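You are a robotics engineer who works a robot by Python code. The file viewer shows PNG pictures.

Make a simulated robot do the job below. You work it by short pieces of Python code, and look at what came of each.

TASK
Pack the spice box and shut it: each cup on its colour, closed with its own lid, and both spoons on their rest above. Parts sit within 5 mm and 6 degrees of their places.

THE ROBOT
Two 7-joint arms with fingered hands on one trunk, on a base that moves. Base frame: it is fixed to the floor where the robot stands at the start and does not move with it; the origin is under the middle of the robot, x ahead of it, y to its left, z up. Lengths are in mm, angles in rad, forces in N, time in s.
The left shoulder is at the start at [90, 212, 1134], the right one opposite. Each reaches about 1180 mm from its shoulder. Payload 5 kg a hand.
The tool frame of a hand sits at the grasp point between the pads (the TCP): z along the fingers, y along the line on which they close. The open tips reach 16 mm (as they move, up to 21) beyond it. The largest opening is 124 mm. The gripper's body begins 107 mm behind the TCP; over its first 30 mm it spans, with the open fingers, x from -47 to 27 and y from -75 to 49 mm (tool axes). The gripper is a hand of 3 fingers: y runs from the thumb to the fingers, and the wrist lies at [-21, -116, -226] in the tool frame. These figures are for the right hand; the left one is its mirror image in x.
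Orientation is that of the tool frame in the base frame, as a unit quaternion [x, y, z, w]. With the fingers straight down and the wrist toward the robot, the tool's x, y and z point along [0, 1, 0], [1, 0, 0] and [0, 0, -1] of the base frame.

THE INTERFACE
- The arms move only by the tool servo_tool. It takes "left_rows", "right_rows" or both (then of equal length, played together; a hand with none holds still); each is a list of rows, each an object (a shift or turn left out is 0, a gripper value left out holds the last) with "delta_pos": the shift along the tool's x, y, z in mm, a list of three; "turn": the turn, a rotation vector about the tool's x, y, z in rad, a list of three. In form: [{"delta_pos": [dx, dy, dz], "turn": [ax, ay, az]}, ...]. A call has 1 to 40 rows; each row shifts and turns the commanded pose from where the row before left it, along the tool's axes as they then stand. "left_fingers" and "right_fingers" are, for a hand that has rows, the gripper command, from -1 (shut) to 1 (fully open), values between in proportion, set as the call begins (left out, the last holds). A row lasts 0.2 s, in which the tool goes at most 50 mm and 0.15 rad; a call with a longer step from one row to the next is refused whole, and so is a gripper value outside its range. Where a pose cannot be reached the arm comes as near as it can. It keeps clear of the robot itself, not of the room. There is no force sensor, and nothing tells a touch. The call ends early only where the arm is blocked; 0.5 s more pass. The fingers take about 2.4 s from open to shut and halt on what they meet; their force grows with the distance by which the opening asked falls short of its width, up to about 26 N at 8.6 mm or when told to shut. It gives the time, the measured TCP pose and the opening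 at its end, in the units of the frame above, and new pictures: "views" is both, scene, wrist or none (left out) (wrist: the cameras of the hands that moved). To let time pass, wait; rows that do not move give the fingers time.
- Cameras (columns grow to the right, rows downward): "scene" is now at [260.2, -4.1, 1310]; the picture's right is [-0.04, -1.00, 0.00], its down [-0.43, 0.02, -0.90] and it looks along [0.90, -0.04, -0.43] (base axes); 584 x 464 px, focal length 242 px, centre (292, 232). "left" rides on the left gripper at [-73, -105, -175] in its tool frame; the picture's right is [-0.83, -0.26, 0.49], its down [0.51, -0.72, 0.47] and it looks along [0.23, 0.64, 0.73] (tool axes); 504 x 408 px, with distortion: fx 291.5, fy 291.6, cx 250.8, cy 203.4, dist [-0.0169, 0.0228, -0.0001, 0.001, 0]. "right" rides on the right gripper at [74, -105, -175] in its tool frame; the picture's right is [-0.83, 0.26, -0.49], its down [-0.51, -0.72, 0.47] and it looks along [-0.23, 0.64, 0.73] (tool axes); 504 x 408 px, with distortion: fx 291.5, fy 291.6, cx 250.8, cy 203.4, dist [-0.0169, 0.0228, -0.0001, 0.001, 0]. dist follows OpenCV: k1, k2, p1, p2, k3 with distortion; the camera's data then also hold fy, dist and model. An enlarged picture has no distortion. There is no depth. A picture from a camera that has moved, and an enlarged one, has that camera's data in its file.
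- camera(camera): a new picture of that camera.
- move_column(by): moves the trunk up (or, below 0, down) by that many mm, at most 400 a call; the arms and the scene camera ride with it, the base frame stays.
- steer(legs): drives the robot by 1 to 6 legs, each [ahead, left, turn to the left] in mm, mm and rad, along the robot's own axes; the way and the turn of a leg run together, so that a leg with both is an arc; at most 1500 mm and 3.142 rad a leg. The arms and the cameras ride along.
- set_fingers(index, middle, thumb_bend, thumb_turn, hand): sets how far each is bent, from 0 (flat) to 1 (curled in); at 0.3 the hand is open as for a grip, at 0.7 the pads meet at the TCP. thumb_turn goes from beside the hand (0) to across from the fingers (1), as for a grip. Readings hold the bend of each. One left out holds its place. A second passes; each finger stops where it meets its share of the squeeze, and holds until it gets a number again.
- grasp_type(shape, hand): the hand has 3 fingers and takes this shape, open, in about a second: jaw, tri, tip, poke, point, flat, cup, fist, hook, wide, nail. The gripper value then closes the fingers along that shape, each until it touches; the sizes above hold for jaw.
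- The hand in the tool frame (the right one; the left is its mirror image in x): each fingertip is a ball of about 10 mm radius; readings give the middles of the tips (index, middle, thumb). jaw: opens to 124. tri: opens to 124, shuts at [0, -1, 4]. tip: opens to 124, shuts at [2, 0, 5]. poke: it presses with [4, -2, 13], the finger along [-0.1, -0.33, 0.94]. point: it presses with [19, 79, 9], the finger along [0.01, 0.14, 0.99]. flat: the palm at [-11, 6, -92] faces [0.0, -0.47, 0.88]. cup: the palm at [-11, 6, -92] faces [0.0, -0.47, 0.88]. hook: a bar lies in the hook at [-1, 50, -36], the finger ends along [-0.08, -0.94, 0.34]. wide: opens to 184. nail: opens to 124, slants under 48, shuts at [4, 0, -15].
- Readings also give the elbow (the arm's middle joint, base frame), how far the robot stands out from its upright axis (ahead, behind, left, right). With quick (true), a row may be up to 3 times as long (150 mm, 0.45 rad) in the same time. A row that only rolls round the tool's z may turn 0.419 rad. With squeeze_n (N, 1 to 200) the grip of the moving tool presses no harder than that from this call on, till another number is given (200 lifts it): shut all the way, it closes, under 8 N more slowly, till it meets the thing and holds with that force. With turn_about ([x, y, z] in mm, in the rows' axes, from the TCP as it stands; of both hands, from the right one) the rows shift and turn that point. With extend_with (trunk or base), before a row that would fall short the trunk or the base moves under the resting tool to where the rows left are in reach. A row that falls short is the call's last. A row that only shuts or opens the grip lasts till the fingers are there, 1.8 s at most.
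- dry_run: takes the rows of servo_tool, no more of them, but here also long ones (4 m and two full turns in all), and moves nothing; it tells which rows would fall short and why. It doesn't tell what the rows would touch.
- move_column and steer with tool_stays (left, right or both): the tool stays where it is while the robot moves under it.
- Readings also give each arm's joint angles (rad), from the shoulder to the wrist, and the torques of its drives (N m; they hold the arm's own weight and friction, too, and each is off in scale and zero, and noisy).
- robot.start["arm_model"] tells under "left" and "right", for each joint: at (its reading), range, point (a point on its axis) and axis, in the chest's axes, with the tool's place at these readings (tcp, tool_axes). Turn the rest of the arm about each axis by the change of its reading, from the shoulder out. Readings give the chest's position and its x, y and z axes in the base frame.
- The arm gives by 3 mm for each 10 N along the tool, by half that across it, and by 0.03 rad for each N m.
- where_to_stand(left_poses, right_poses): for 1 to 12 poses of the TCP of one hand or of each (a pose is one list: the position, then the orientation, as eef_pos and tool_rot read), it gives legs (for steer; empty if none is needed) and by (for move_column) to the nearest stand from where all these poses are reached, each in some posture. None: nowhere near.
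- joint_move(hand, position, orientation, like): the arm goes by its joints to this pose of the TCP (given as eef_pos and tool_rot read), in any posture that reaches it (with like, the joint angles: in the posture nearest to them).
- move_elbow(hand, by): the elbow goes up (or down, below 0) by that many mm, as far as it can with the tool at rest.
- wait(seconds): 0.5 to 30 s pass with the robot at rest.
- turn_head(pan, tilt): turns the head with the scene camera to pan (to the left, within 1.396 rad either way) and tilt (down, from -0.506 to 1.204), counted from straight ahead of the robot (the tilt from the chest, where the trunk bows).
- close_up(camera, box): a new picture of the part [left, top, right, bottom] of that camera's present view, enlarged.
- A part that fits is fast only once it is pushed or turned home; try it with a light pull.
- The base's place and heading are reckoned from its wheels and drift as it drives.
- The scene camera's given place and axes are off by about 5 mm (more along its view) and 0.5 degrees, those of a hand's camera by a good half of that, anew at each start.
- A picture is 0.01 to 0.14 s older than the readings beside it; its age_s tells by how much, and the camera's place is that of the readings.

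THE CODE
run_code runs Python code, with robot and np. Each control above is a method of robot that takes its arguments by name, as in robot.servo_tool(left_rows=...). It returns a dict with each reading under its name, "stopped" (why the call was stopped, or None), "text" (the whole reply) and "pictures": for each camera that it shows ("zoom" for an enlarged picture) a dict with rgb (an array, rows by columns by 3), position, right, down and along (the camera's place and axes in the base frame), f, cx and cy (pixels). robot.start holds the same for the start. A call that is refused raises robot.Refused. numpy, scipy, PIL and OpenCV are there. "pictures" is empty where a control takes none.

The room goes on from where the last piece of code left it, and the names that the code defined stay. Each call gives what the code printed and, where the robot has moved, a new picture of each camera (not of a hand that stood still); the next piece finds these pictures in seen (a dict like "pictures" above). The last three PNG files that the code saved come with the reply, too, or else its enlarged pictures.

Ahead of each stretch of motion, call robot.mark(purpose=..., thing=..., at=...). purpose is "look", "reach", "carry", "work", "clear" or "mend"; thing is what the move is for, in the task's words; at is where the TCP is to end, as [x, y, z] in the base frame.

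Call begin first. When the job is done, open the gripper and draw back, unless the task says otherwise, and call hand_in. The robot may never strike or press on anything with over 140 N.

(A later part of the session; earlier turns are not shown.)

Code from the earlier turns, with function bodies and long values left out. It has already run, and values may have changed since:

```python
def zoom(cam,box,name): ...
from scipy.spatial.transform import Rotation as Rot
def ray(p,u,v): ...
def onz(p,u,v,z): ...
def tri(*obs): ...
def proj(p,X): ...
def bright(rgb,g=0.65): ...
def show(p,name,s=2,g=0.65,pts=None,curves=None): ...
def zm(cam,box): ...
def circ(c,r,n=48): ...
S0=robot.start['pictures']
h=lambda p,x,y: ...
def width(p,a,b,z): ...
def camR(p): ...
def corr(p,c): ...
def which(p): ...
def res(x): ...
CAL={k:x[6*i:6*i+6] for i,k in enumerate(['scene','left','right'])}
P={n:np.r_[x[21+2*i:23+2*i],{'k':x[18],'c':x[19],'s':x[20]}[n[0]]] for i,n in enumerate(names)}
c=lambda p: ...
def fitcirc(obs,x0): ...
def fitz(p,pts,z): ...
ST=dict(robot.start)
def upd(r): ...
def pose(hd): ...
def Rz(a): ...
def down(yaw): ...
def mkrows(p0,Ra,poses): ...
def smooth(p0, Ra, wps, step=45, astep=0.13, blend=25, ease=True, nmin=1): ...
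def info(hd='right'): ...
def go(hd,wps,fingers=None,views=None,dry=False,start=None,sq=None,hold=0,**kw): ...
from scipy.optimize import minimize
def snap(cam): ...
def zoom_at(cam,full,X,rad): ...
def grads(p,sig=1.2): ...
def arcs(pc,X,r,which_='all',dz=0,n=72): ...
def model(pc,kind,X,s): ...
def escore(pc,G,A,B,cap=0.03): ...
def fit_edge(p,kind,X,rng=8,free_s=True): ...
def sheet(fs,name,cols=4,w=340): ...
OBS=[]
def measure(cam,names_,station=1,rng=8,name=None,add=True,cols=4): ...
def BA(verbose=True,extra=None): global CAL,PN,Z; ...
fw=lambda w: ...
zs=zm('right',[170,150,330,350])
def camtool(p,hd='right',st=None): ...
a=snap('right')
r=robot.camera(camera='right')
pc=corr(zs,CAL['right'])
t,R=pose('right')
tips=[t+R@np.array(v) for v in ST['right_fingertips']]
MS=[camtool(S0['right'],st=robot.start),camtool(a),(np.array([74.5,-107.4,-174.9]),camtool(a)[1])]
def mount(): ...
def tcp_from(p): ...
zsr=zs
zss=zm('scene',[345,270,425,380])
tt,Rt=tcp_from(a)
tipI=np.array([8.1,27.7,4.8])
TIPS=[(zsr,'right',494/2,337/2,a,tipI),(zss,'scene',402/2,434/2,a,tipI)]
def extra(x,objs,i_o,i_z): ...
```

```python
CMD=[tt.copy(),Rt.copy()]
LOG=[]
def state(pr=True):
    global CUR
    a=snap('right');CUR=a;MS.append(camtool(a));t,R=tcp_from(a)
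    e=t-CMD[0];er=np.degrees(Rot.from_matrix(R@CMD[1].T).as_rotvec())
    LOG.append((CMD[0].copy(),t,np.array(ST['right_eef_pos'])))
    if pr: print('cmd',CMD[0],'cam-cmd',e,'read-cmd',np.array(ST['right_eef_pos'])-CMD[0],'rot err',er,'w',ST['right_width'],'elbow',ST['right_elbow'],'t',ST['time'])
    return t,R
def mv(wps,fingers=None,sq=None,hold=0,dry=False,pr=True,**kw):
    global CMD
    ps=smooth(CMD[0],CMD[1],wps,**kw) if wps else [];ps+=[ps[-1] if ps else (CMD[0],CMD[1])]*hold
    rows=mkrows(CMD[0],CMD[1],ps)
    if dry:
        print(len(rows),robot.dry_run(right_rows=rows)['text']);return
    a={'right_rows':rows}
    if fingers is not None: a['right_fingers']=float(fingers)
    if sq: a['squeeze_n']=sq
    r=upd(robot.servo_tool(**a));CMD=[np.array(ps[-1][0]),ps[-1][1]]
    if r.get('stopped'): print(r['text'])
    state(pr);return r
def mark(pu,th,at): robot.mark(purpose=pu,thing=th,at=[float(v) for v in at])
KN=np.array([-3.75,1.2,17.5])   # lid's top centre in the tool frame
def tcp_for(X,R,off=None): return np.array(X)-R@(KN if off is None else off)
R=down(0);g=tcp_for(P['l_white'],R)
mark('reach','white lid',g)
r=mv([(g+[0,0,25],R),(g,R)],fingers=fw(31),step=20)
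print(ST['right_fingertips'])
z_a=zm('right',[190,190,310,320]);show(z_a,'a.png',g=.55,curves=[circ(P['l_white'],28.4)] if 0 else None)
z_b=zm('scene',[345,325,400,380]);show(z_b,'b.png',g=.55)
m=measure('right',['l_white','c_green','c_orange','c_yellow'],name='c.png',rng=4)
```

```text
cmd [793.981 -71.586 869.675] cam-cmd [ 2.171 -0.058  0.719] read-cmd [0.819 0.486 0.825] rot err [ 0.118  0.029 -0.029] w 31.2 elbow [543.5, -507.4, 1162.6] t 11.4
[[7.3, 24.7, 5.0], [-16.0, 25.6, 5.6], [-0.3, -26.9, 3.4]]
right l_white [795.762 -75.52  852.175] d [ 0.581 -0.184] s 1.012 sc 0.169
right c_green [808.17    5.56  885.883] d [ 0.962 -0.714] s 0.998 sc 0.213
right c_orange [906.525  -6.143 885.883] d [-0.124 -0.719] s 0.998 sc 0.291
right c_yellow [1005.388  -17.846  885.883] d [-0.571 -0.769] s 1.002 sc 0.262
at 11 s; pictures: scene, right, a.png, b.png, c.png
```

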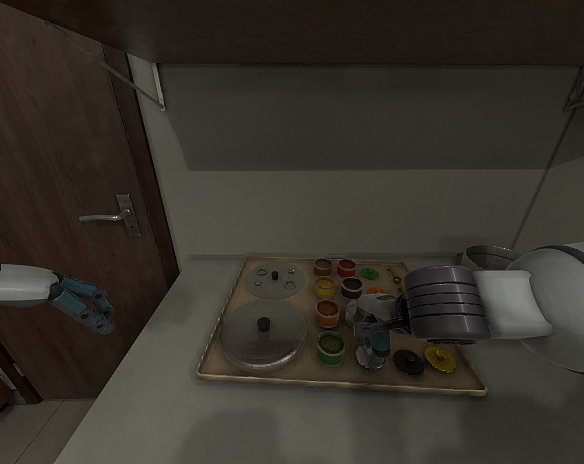

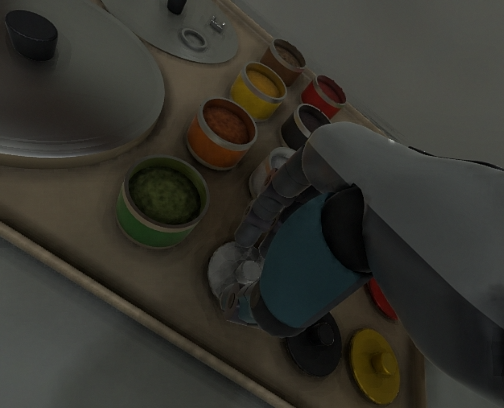

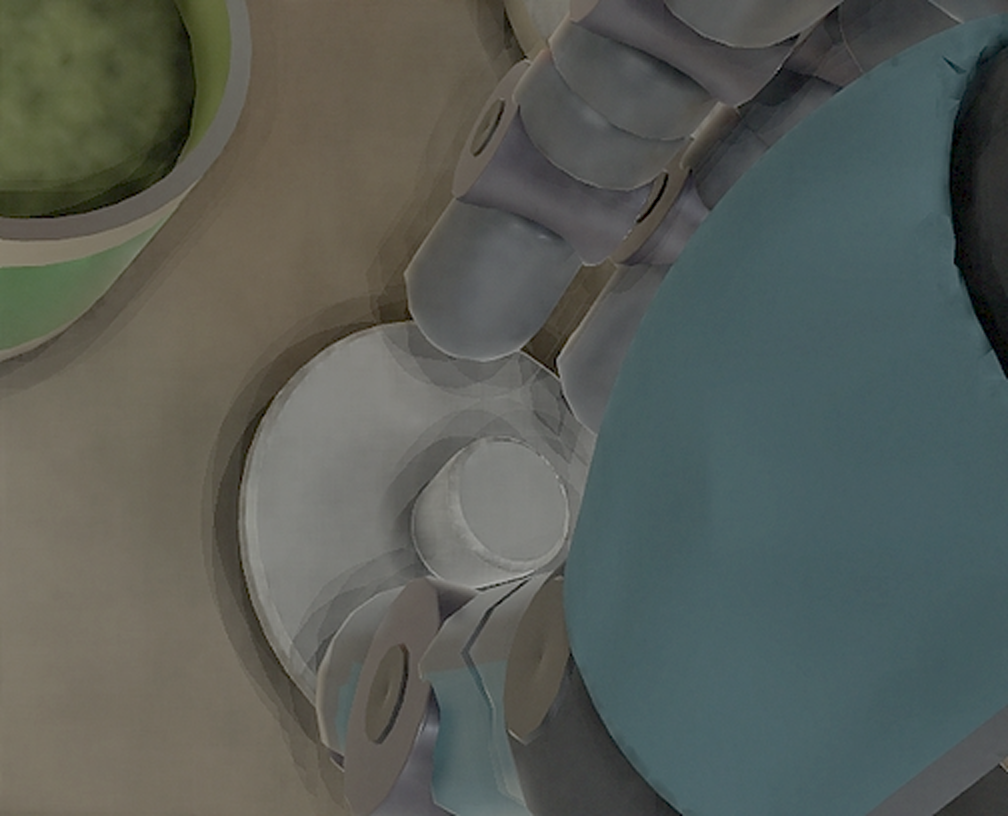

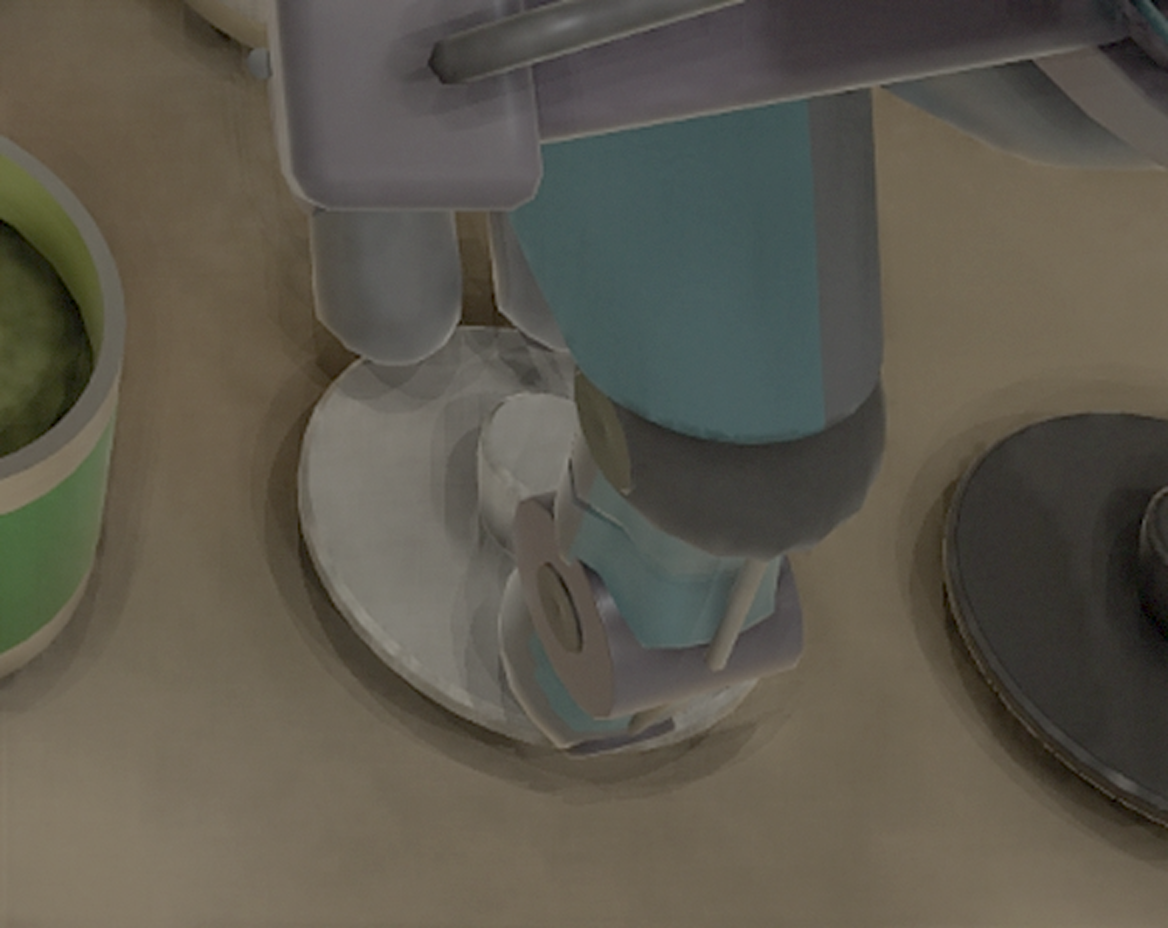

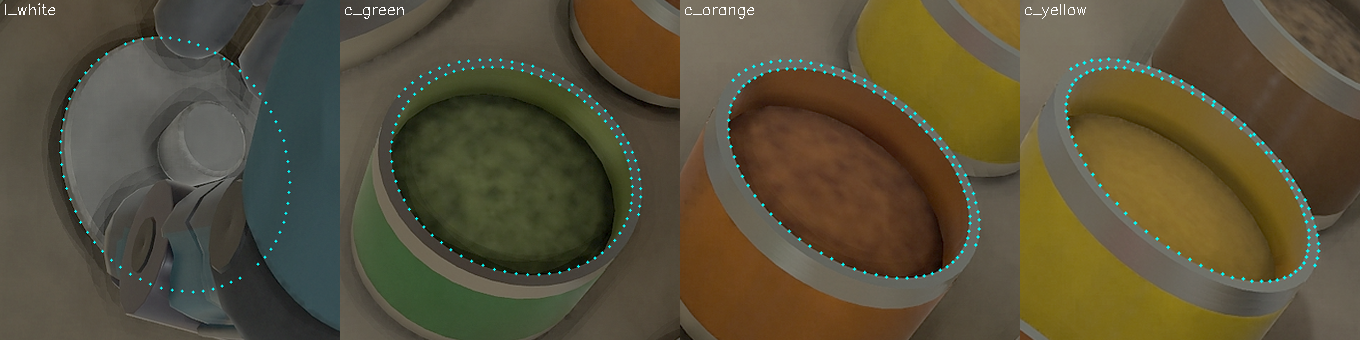

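```python
OBS[:]=[o for o in OBS if not(o['name']=='l_white' and o['score']<0.2)]
CMD[0]=CMD[0]+[2.1,-0.2,0.9]
KN=np.array([-3.75,1.2,16.2])
g=tcp_for([795.4,-75.4,852.2],R)
r=mv([(g,R)],fingers=-1,sq=12,hold=5)
print(ST['right_fingertips'],ST['right_bend'],ST['right_joint torques'])
z_a=zm('right',[200,220,300,320]);show(z_a,'a.png',g=.55)
z_b=zm('scene',[345,325,400,380]);show(z_b,'b.png',g=.55)
```

```text
cmd [794.2  -71.65 868.4 ] cam-cmd [-1.    -0.049 -0.303] read-cmd [-2.1   0.15 -0.7 ] rot err [-0.023  0.017  0.039] w 5.4 elbow [540.1, -510.9, 1163.0] t 13.1
[[8.2, 9.4, 4.5], [-16.2, 14.1, 4.8], [0.1, -14.5, 2.6]] [0.7, 0.68, 0.68, 1.0] [24.37, 3.74, 16.89, 1.2, -1.09, 0.11, 0.63]
at 13 s; pictures: scene, right, a.png, b.png
```

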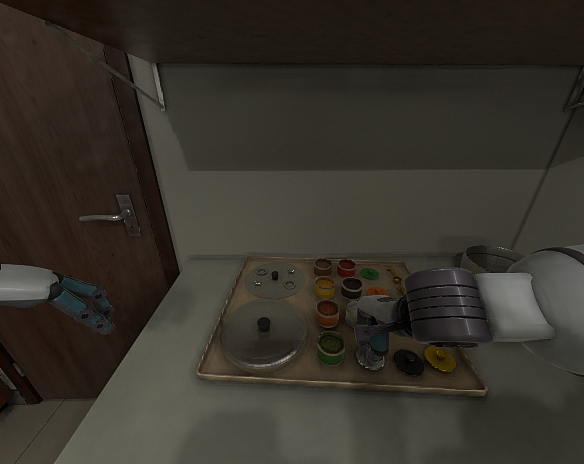

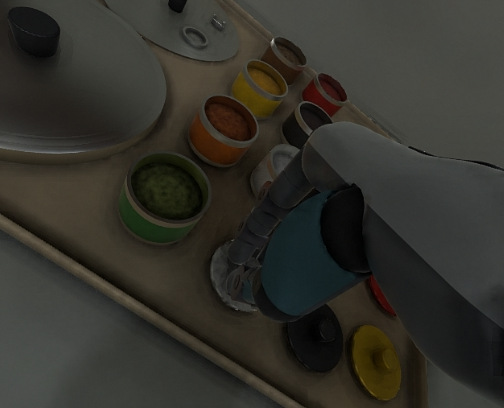

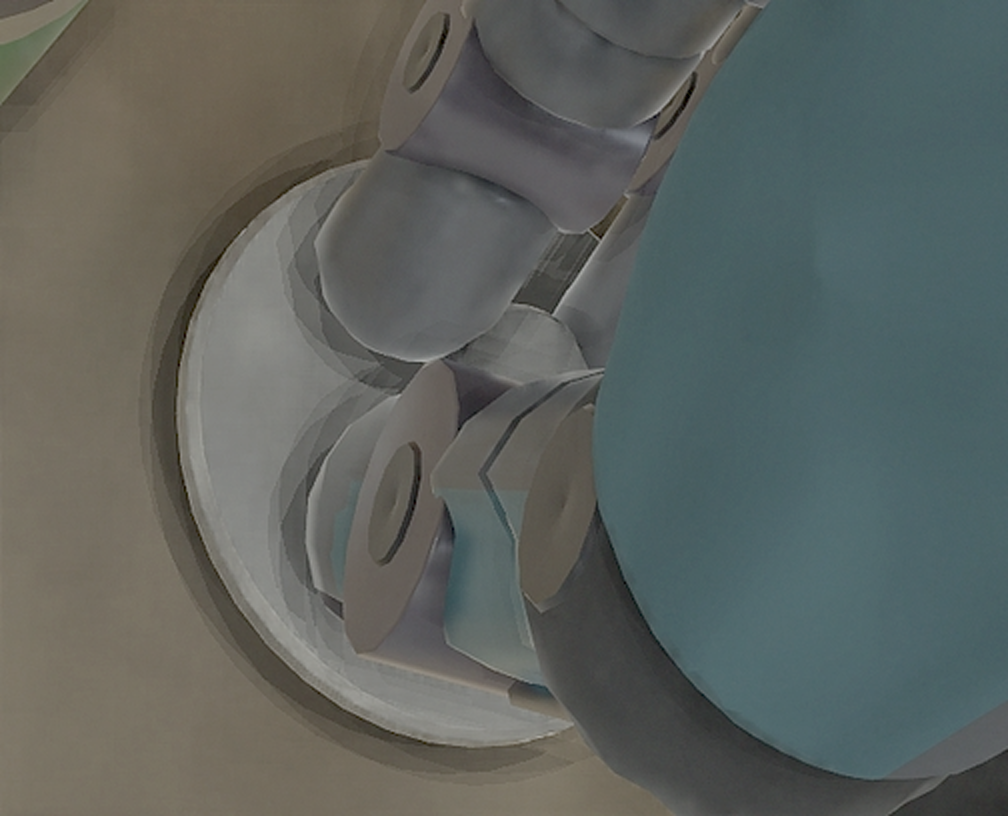

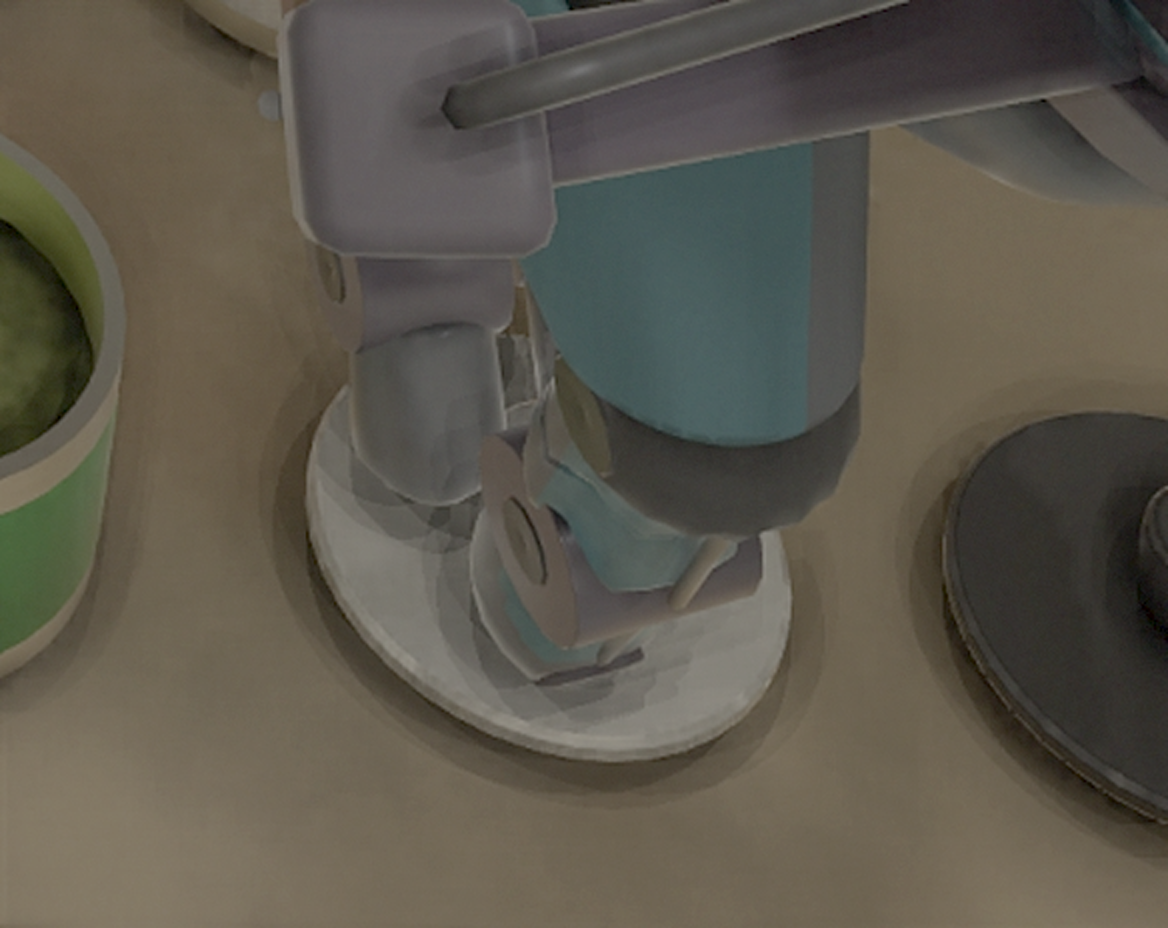

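```python
def knob_xy():
    T=np.array(ST['right_fingertips'])[:,:2];A=2*(T[1:]-T[0]);b=(T[1:]**2).sum(1)-(T[0]**2).sum()
    cc=np.linalg.solve(A,b);return cc,np.linalg.norm(T[0]-cc)
print(knob_xy())
HELD=np.array([-5.5,1.2,16.0])
g=tcp_for(P['c_white']+[0,0,2],R,HELD)
mark('carry','white lid',g)
r=mv([(CMD[0]+[0,0,62],R),(g+[0,0,26],R),(g+[0,0,13],R)],step=25,blend=18)
print(ST['right_fingertips'],knob_xy())
z_a=zm('right',[185,220,295,335]);show(z_a,'a.png',g=.55)
z_b=zm('scene',[335,285,390,340]);show(z_b,'b.png',g=.55)
z_c=zm('left',[290,0,360,45]);show(z_c,'c.png',g=.55)
```

```text
(array([-6.086,  0.919]), np.float64(16.613890604226153))
cmd [896.398 -75.193 916.883] cam-cmd [-1.373  1.011 -2.366] read-cmd [-1.198  0.293 -0.983] rot err [ 0.071  0.135 -0.005] w 7.2 elbow [574.4, -484.9, 1187.5] t 15.3
[[8.9, 8.9, 4.2], [-15.1, 14.1, 4.2], [0.1, -14.5, 2.6]] (array([-5.392,  0.92 ]), np.float64(16.369093551100832))
at 15 s; pictures: scene, right, a.png, b.png, c.png
```

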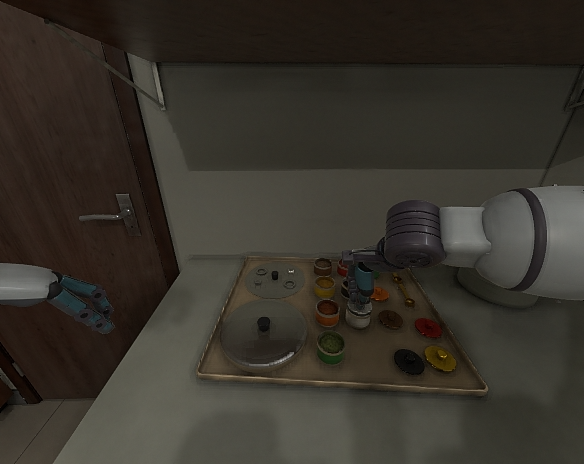

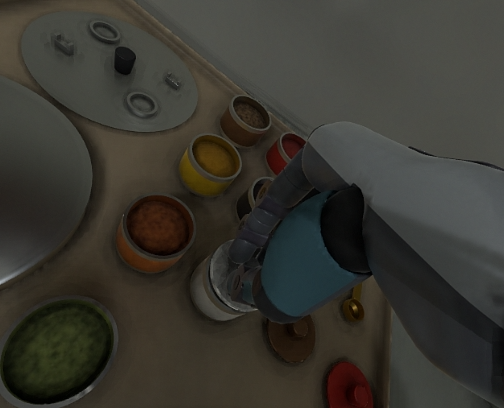

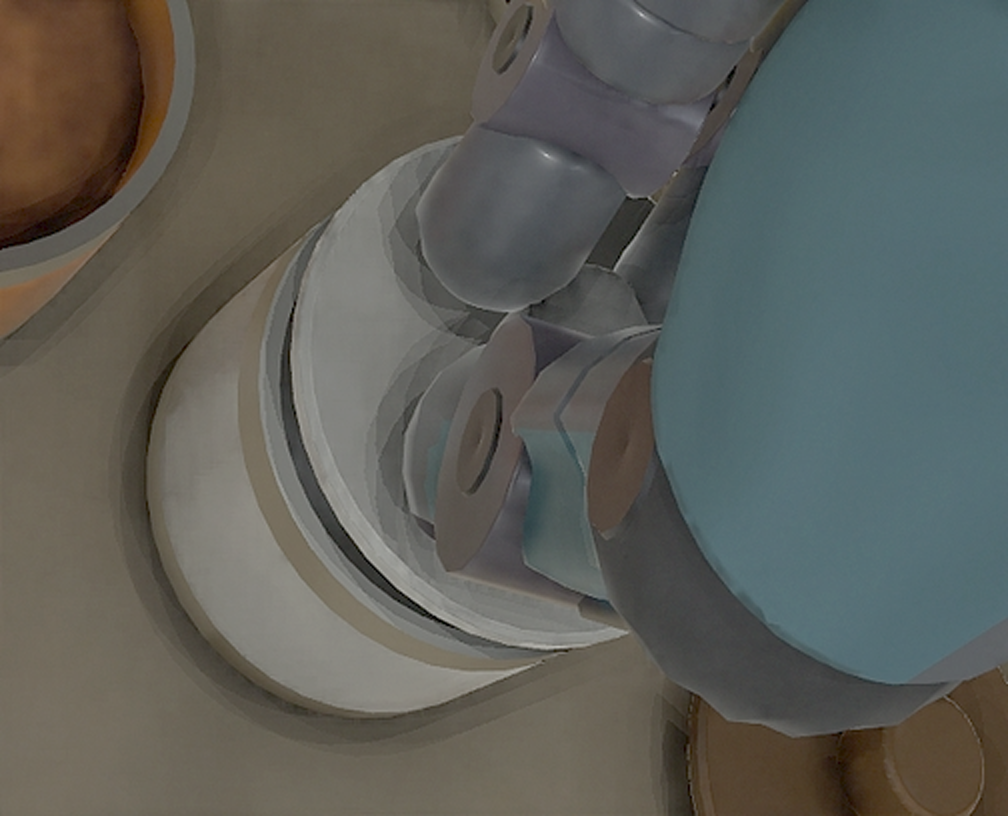

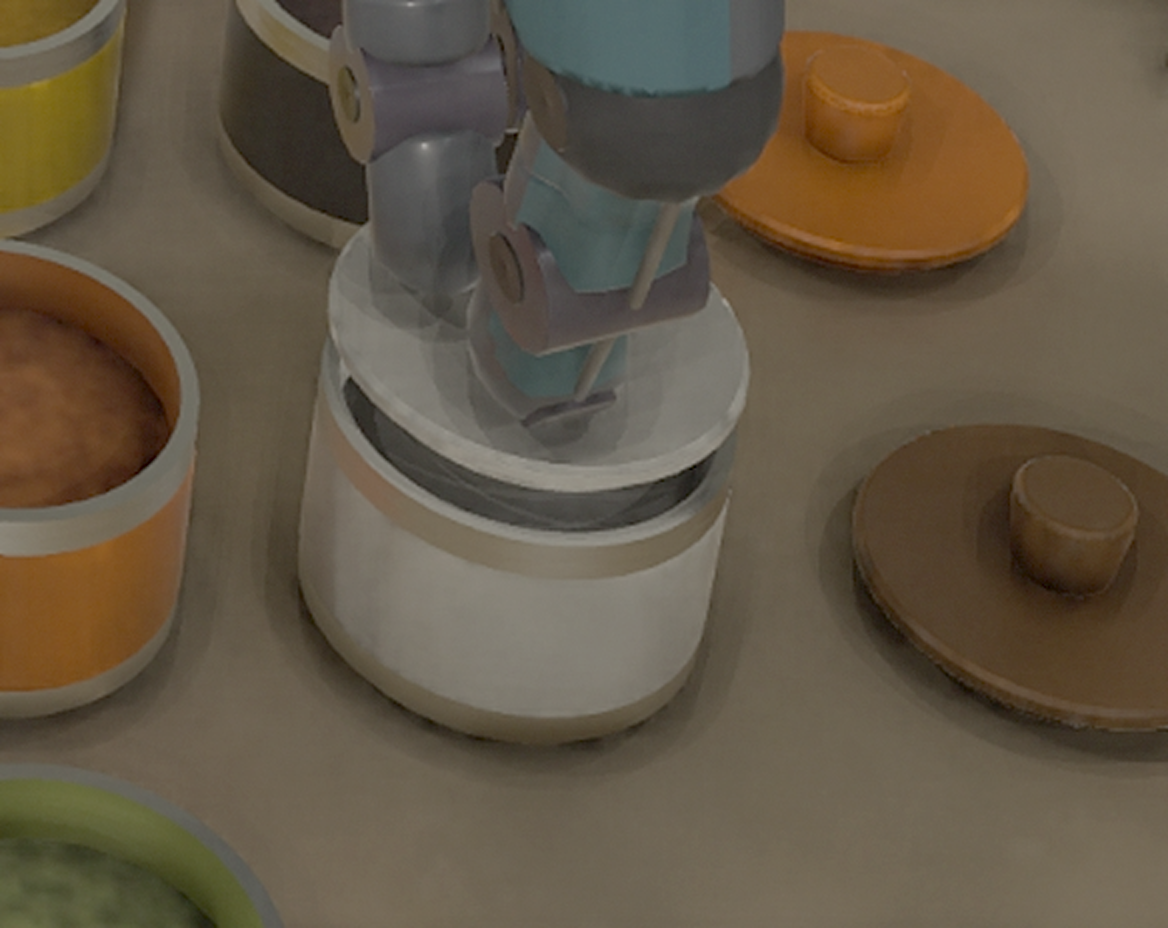

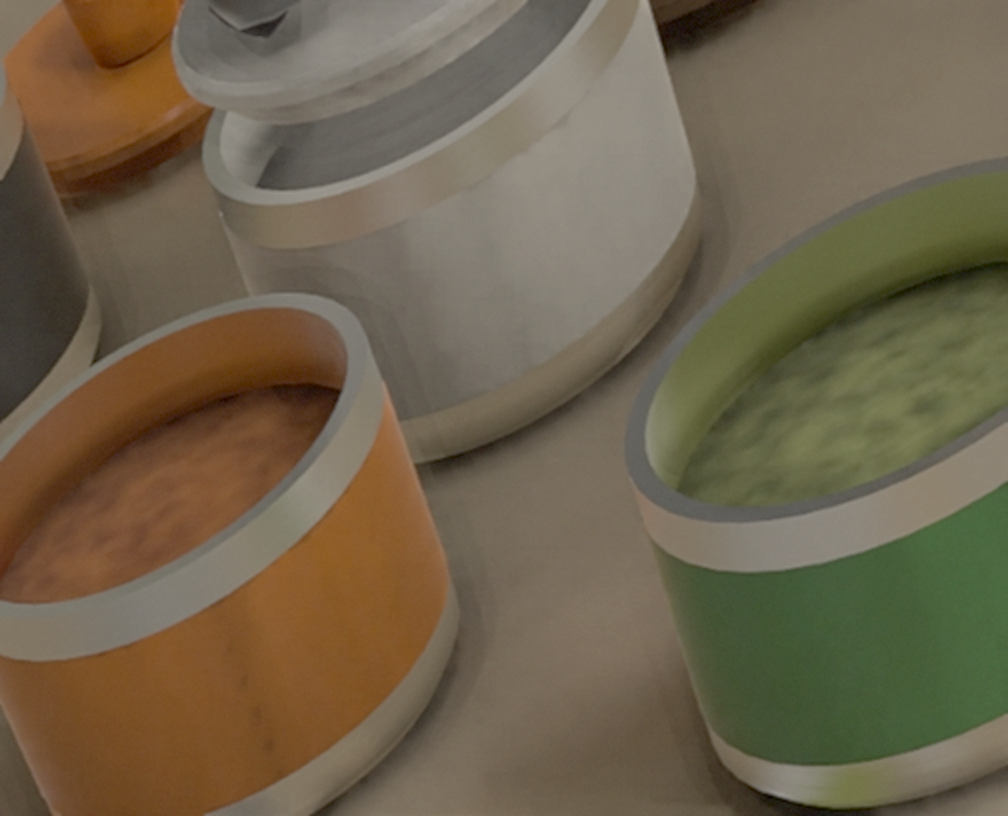

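```python
def arcpts(X,r,a0,a1,dz=0,n=40):
    t=np.radians(np.linspace(a0,a1,n));f=lambda t:np.array(X)+np.stack([r*np.cos(t),r*np.sin(t),dz+0*t],1)
    return f(t),f(t+1e-3)
def fit_arcs(p,cam,X,spec,rng=3.,sig=1.3):
    pc=corr(p,CAL[cam]);X=np.array(X,float)
    L=[arcpts(X,*s) for s in spec];A=np.vstack([a for a,b in L]);B=np.vstack([b for a,b in L])
    G=grads(p,2.);best=(-1,)
    for dx in np.arange(-rng,rng+.01,.3):
        for dy in np.arange(-rng,rng+.01,.3):
            d=np.array([dx,dy,0]);sc=escore(pc,G,A+d,B+d)
            if sc>best[0]: best=(sc,dx,dy)
    G=grads(p,sig);x0=np.array(best[1:])
    o=minimize(lambda x:-escore(pc,G,A+[*x,0],B+[*x,0]),x0,method='Nelder-Mead',options=dict(initial_simplex=np.vstack([x0,x0+.3*np.eye(2)]),xatol=.01,fatol=1e-7))
    d=np.r_[o.x,0];return X+d,A+d,-o.fun
def azim(p,X):
    v=p['position']-np.array(X);return np.degrees(np.arctan2(v[1],v[0]))
t,Rt=tcp_from(CUR);lid0=t+Rt@HELD;print('lid expected',lid0)
out={}
for cam,p,nm in(('right',z_a,'a.png'),('scene',z_b,'b.png')):
    az=azim(p,lid0);lo,hi=(az-85,az+60) if cam=='right' else (az-100,az+100)
    Xl,Al,s1=fit_arcs(p,cam,lid0,[(28.6,lo,hi,-1.6)])
    Xc,Ac,s2=fit_arcs(p,cam,P['c_white'],[(26.4,az-55,az+55,0),(28.6,az-65,az+55,-5.0)])
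    v=lid0-p['position'];print(cam,'az',az,'lid',Xl,'cup',Xc,'lid-cup',Xl-Xc,'slope',v[:2]/v[2],s1,s2)
    show(corr(p,CAL[cam]),nm,g=.55,curves=[Al,Ac]);out[cam]=(Xl,Xc,v[:2]/v[2])
```

```text
lid expected [896.187 -79.662 898.508]
right az 143.48476669714762 lid [896.048 -78.149 898.508] cup [899.21  -79.663 885.883] lid-cup [-3.162  1.514 12.624] slope [-0.559  0.414] 0.3743561822812561 0.2331362483809159
scene az 157.03511715264926 lid [896.314 -80.046 898.508] cup [897.367 -80.378 885.883] lid-cup [-1.053  0.332 12.624] slope [-1.064  0.451] 0.2835513485437726 0.19963154684276221
at 15 s; pictures: a.png, b.png
```

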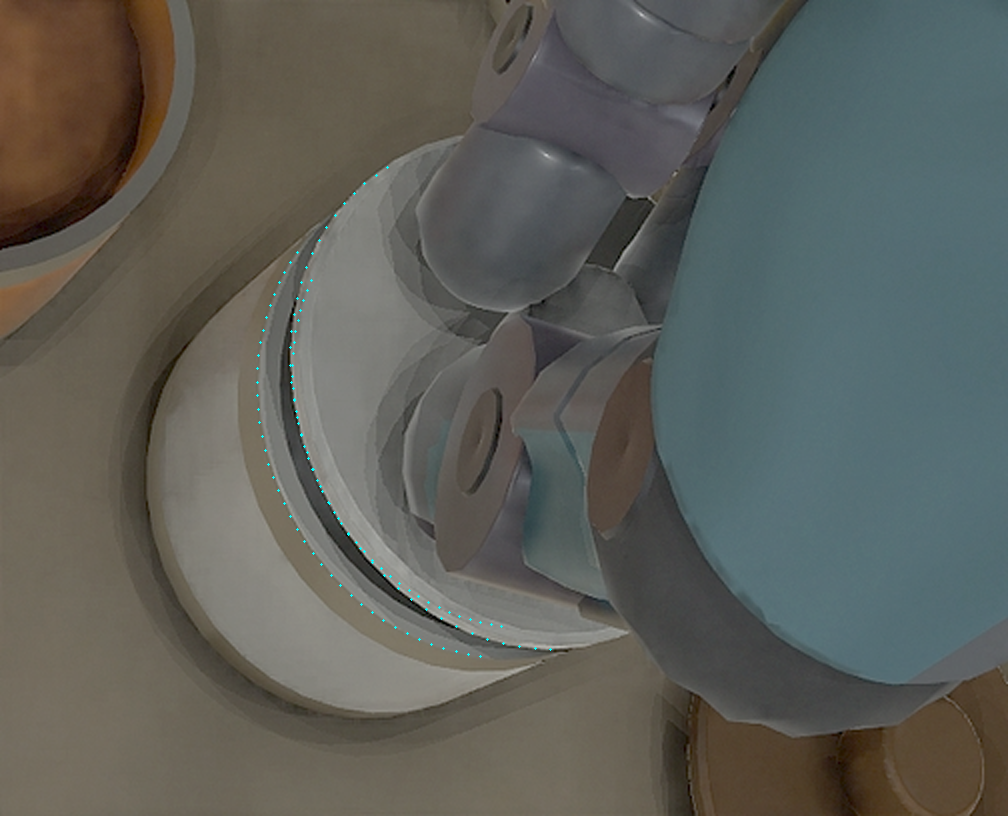

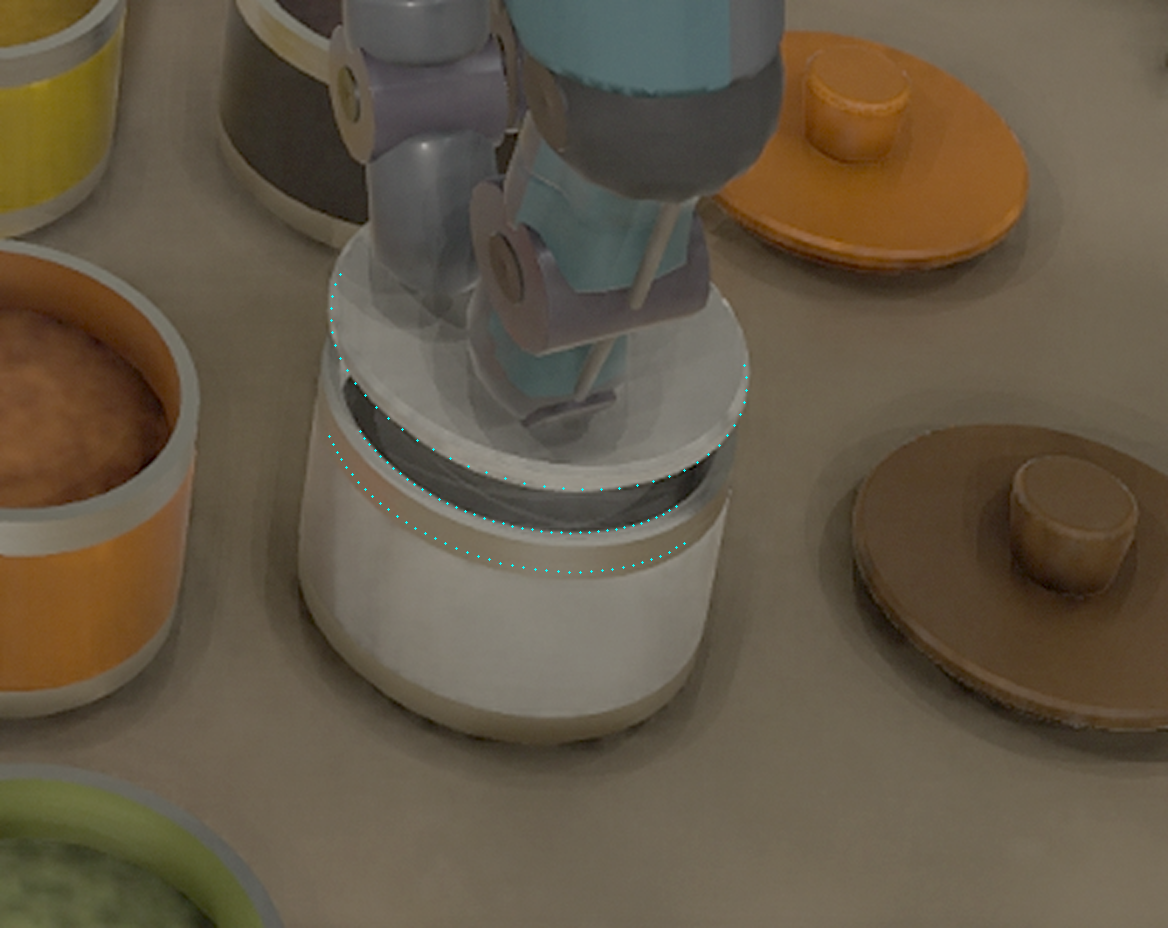

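```python
m=measure('right',['c_green','c_orange','c_yellow','c_brown'],rng=3)
BA(extra=extra)
for cam,p,nm in(('right',z_a,'a.png'),('scene',z_b,'b.png')):
    az=azim(p,lid0);lo,hi=(az-85,az+60) if cam=='right' else (az-100,az+100)
    Xl,Al,s1=fit_arcs(p,cam,lid0,[(28.6,lo,hi,-1.6)])
    Xc,Ac,s2=fit_arcs(p,cam,P['c_white'],[(26.4,az-35,az+35,0),(28.6,az-55,az+45,0),(28.6,az-65,az+55,-5.4)],rng=1.2)
    v=lid0-p['position'];print(cam,'az',az,'lid',Xl,'cup',Xc,'lid-cup',Xl-Xc,'slope',v[:2]/v[2],s1,s2)
    show(corr(p,CAL[cam]),nm,g=.55,curves=[Al,Ac,arcpts(Xc,28.6,az-70,az+70,-34)[0]]);out[cam]=(Xl,Xc,v[:2]/v[2])
```

```text
right c_green [808.596   7.18  885.883] d [1.388 0.907] s 0.989 sc 0.225
right c_orange [906.134  -4.348 885.883] d [-0.515  1.075] s 0.991 sc 0.265
right c_yellow [1003.949  -15.899  885.883] d [-2.01   1.178] s 0.993 sc 0.296
right c_brown [1101.873  -27.421  885.883] d [-3.264  1.247] s 0.993 sc 0.282
scene [-0.188  3.604 -1.307] [0.204 0.552 0.574]
left [ 0.24  -0.843  1.022] [-0.019 -0.029  0.038]
right [ 3.934 -0.41  -3.966] [ 0.45  -0.135 -0.137]
station [-1.037 -1.444  0.001] Z [885.124 851.502  13.84 ] sd [1.429 1.451 0.387] scale 1.0063438601913963 rms 0.7734337347230054 sdxy [1.262 0.738]
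c_black [996.964 -92.466]; c_brown [1105.276  -28.809]; c_green [807.329   6.268]; c_orange [906.586  -5.413]; c_red [1096.305 -104.121]; c_white [897.508 -80.819]; c_yellow [1005.973  -17.145]; l_black [ 777.976 -151.829]; l_brown [ 894.241 -163.382]; l_green [1088.828 -179.67 ]; l_orange [ 989.133 -167.902]; l_red [ 861.663 -240.892]; l_white [794.845 -75.451]; l_yellow [ 780.775 -219.623]; 
right az 143.48476669714762 lid [895.346 -78.358 898.508] cup [899.116 -80.049 885.124] lid-cup [-3.771  1.691 13.383] slope [-0.559  0.414] 0.3727034918051765 0.24179067644015037
scene az 157.03511715264926 lid [895.616 -79.924 898.508] cup [897.041 -80.605 885.124] lid-cup [-1.425  0.681 13.383] slope [-1.064  0.451] 0.2832820305121274 0.22429080560924589
at 15 s; pictures: a.png, b.png
```

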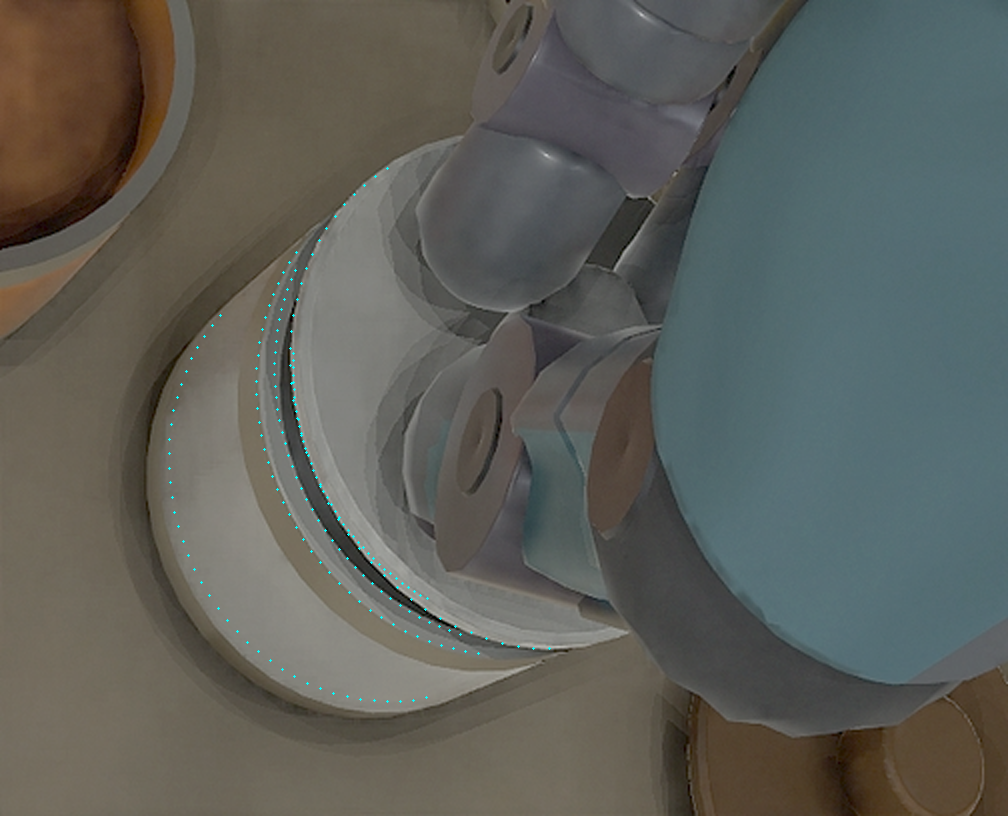

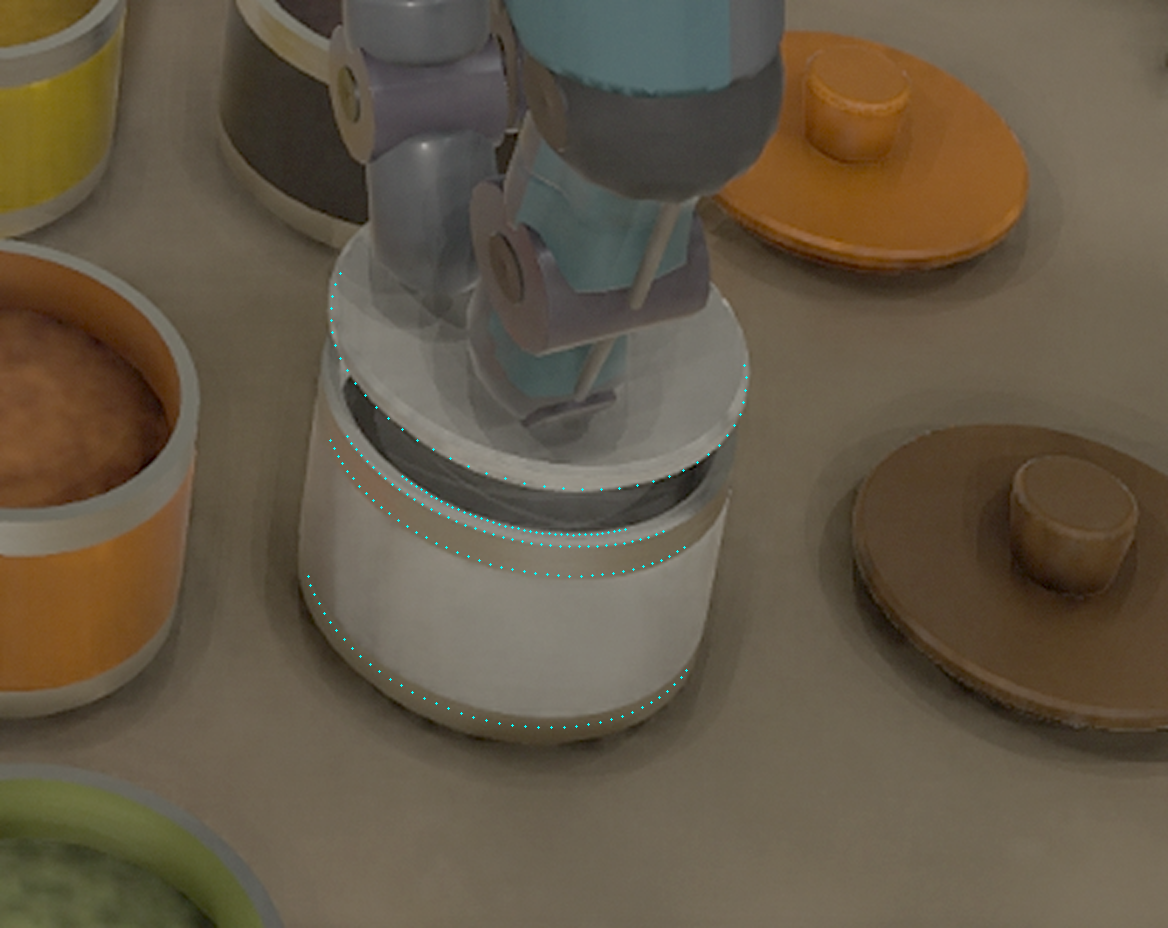

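```python
def pkey(p,cam): return (cam,tuple(np.round(p['position'],1)))
def cpose(p,cam):
    return corr(p,CAL[cam]+PN.get(pkey(p,cam),np.zeros(6)))
print({k[0]+str(np.array(k[1])):np.r_[v[:3],v[3:]*1000] for k,v in PN.items() if k[1] not in('s0','L1')})
def fit_multi(views,X,specf,free=3,rng=1.5,sig=1.5):
    X=np.array(X,float);V=[]
    for pc,cam in views:
        L=[arcpts(X,*s) for s in specf(cam,azim(pc,X))]
        V.append((pc,grads(pc,sig),np.vstack([a for a,b in L]),np.vstack([b for a,b in L])))
    def f(x):
        d=np.r_[x,np.zeros(3-len(x))];return -sum(escore(pc,G,A+d,B+d) for pc,G,A,B in V)
    g=np.arange(-rng,rng+.01,.4)
    import itertools
    x0=np.array(min(itertools.product(*[g]*free),key=lambda x:f(np.array(x))))
    o=minimize(f,x0,method='Nelder-Mead',options=dict(initial_simplex=np.vstack([x0,x0+.3*np.eye(free)]),xatol=.01,fatol=1e-7))
    d=np.r_[o.x,np.zeros(3-free)];return X+d,[v[2]+d for v in V]
def lidspec(cam,az): return {'right':[(28.6,az-85,az+60,-1.6)],'scene':[(28.6,az-100,az+100,-1.6)],'left':[(28.6,az-100,az+10,-1.6)]}[cam]
def cupspec(cam,az): return [(26.4,az-35,az+35,0),(28.6,az-55,az+45,0),(28.6,az-75,az+55,-5.4),(28.5,az-70,az+(20 if cam=='left' else 70),-37)]
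views=[(cpose(z_a,'right'),'right'),(cpose(z_b,'scene'),'scene'),(cpose(z_c,'left'),'left')]
Xl,Al=fit_multi(views,[895,-79.5,899.5],lidspec,rng=2.4);print('lid',Xl)
for i,(pc,cam) in enumerate(views):
    Xc,Ac=fit_multi([views[i]],P['c_white'],cupspec,free=2,rng=1.2)
    Xl1,Al1=fit_multi([views[i]],Xl,lidspec,free=2,rng=.8)
    print(cam,'cup',Xc,'lid',Xl1,'diff',Xl1-Xc)
    show(pc,'abc'[i]+'.png',g=.55,curves=[Al[i],Ac[0]])
```

```text
{'left[ 594.6  473.7 1174.3]': array([ 0.072,  0.314,  0.251, -1.749,  0.152,  0.483]), 'right[ 624.6 -263.4 1358.2]': array([-0.314,  0.075,  0.532, -1.142,  0.034, -0.834]), 'right[ 687.     4.2 1102.6]': array([ 0.18 , -0.103,  0.886, -0.605, -0.272, -0.378]), 'right[ 690.     1.8 1045.6]': array([-0.626,  0.133, -0.202,  0.084, -0.828, -0.296]), 'right[ 789.4   -0.6 1089.7]': array([ 1.118,  0.071, -0.981,  0.378,  1.078, -0.097]), 'scene[ 460.6  106.1 1309.7]': array([-0.002,  0.132, -0.031,  0.043,  0.35 ,  0.403])}
lid [895.217 -79.485 899.433]
right cup [898.638 -82.235 885.124] lid [895.277 -79.418 899.433] diff [-3.362  2.816 14.309]
scene cup [897.113 -80.389 885.124] lid [894.752 -79.499 899.433] diff [-2.362  0.89  14.309]
left cup [899.289 -79.439 885.124] lid [896.018 -79.661 899.433] diff [-3.271 -0.223 14.309]
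at 15 s; pictures: a.png, b.png, c.png
```

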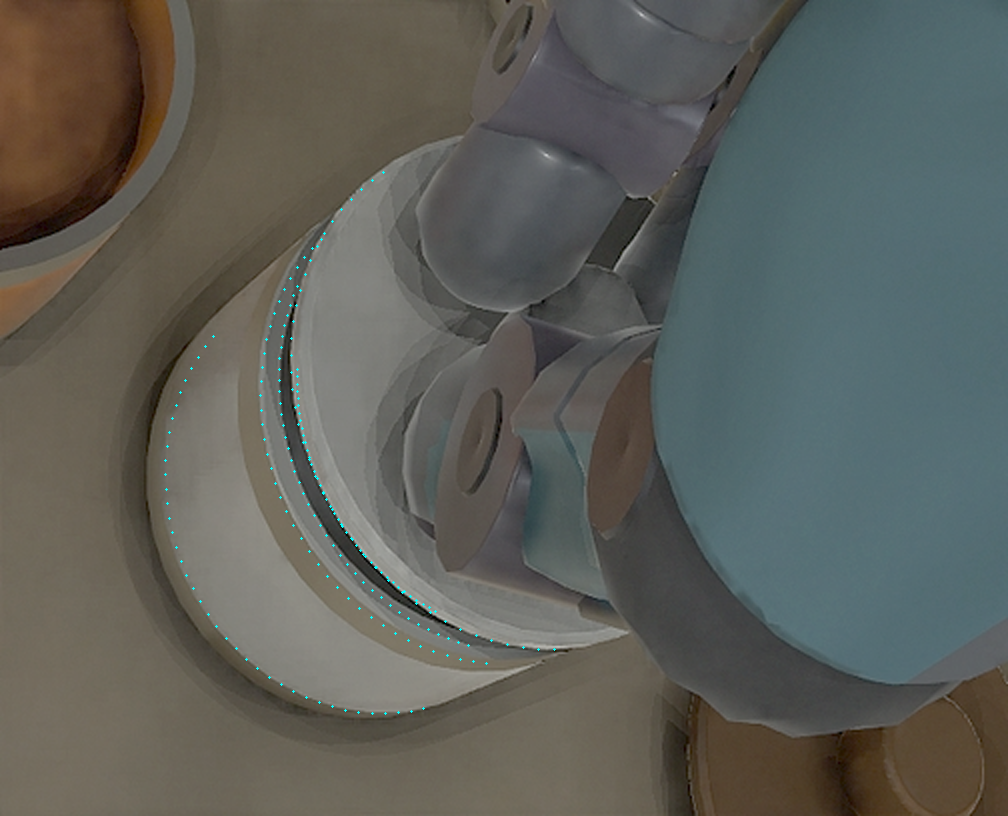

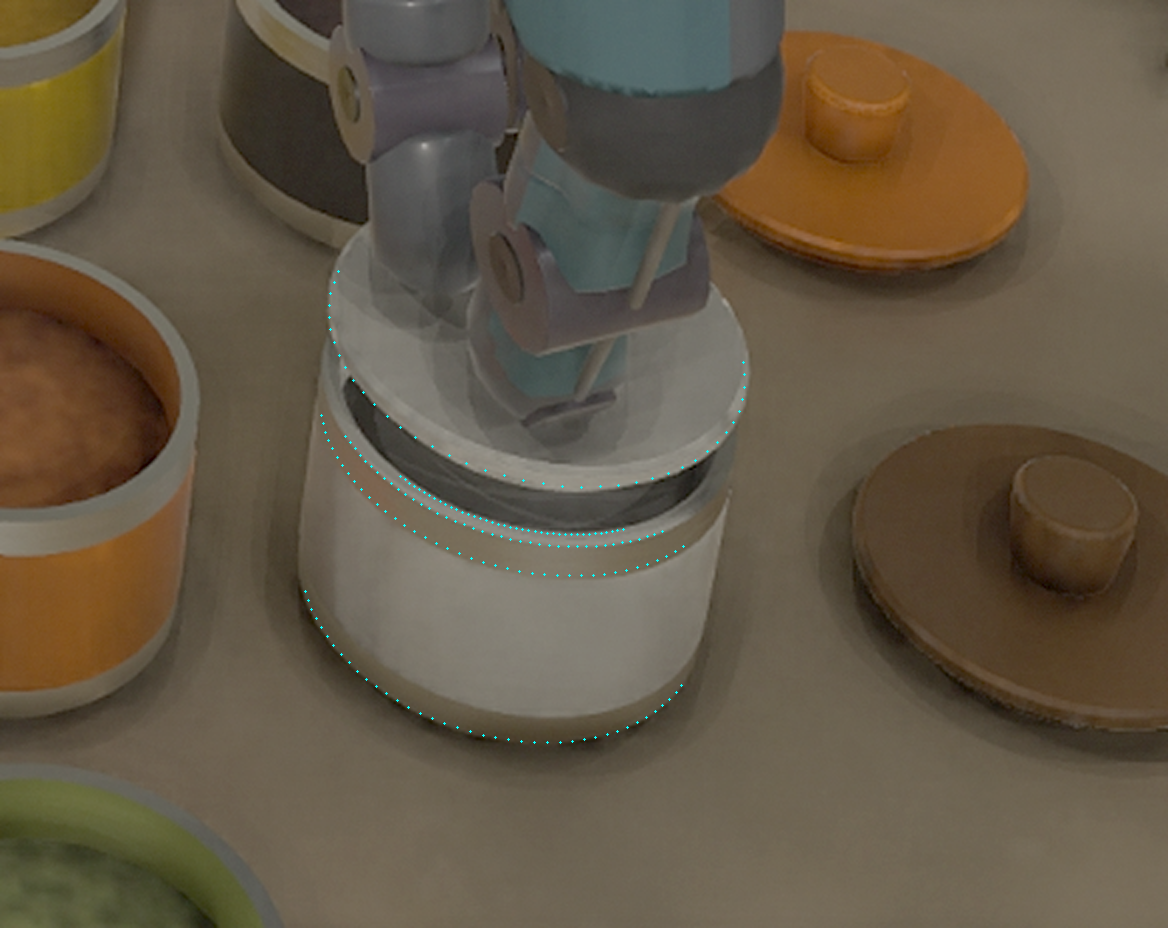

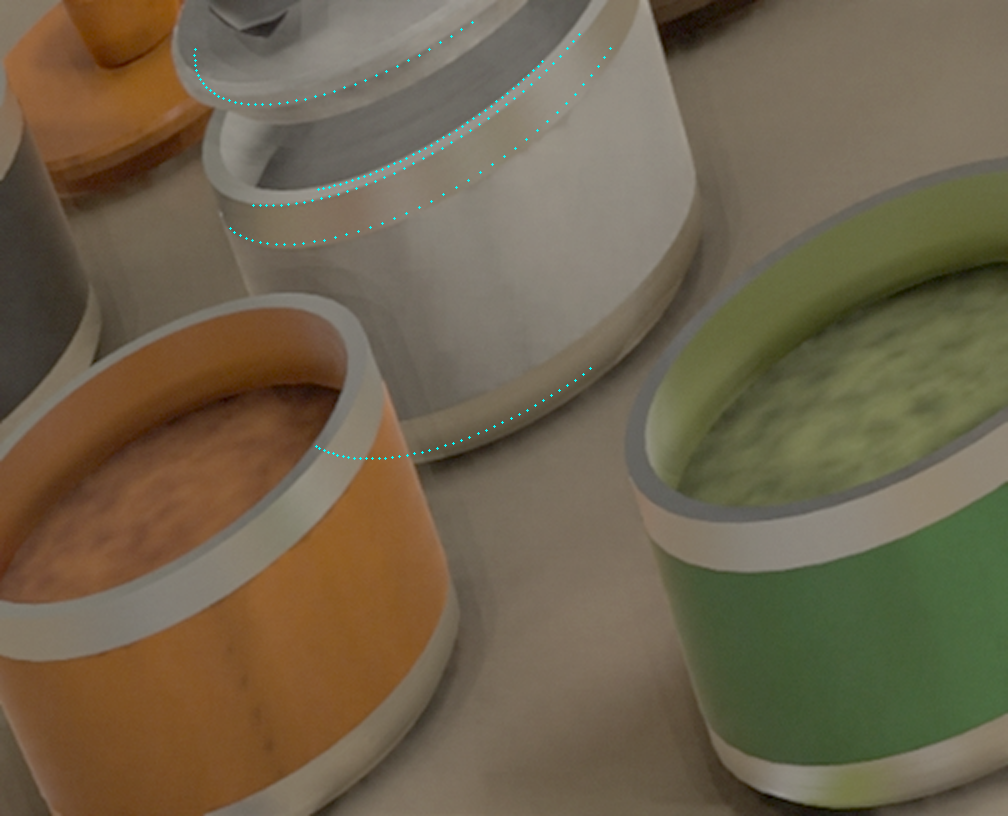

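```python
g=CMD[0]+[0.9,-0.4,0];g[2]=903.0
mark('work','press the white lid home',g)
r=mv([(g+[0,0,10],R),(g,R)],step=4,blend=2,hold=1)
print(ST['right_fingertips'],ST['right_joint torques'])
def three():
    global z_a,z_b,z_c
    z_a=zm('right',[185,220,295,335]);show(z_a,'a.png',g=.55)
    s=snap('scene');X=CMD[0]+[0,0,-25]
    z_b=zoom_at('scene',s,X,45);show(z_b,'b.png',g=.55)
    s=snap('left');z_c=zoom_at('left',s,X,45)
    if z_c is not None: show(z_c,'c.png',g=.55)
three()
```

```text
cmd [897.298 -75.593 903.   ] cam-cmd [-0.537  0.783  1.365] read-cmd [-0.398 -0.507  1.8  ] rot err [ 0.051 -0.071 -0.035] w 6.7 elbow [573.1, -485.9, 1179.8] t 17.0
[[7.9, 7.9, 5.3], [-15.2, 13.1, 5.4], [0.1, -14.5, 2.6]] [28.06, 4.25, 17.19, 0.94, -0.57, 0.2, 0.59]
at 17 s; pictures: scene, right, a.png, b.png, c.png
```

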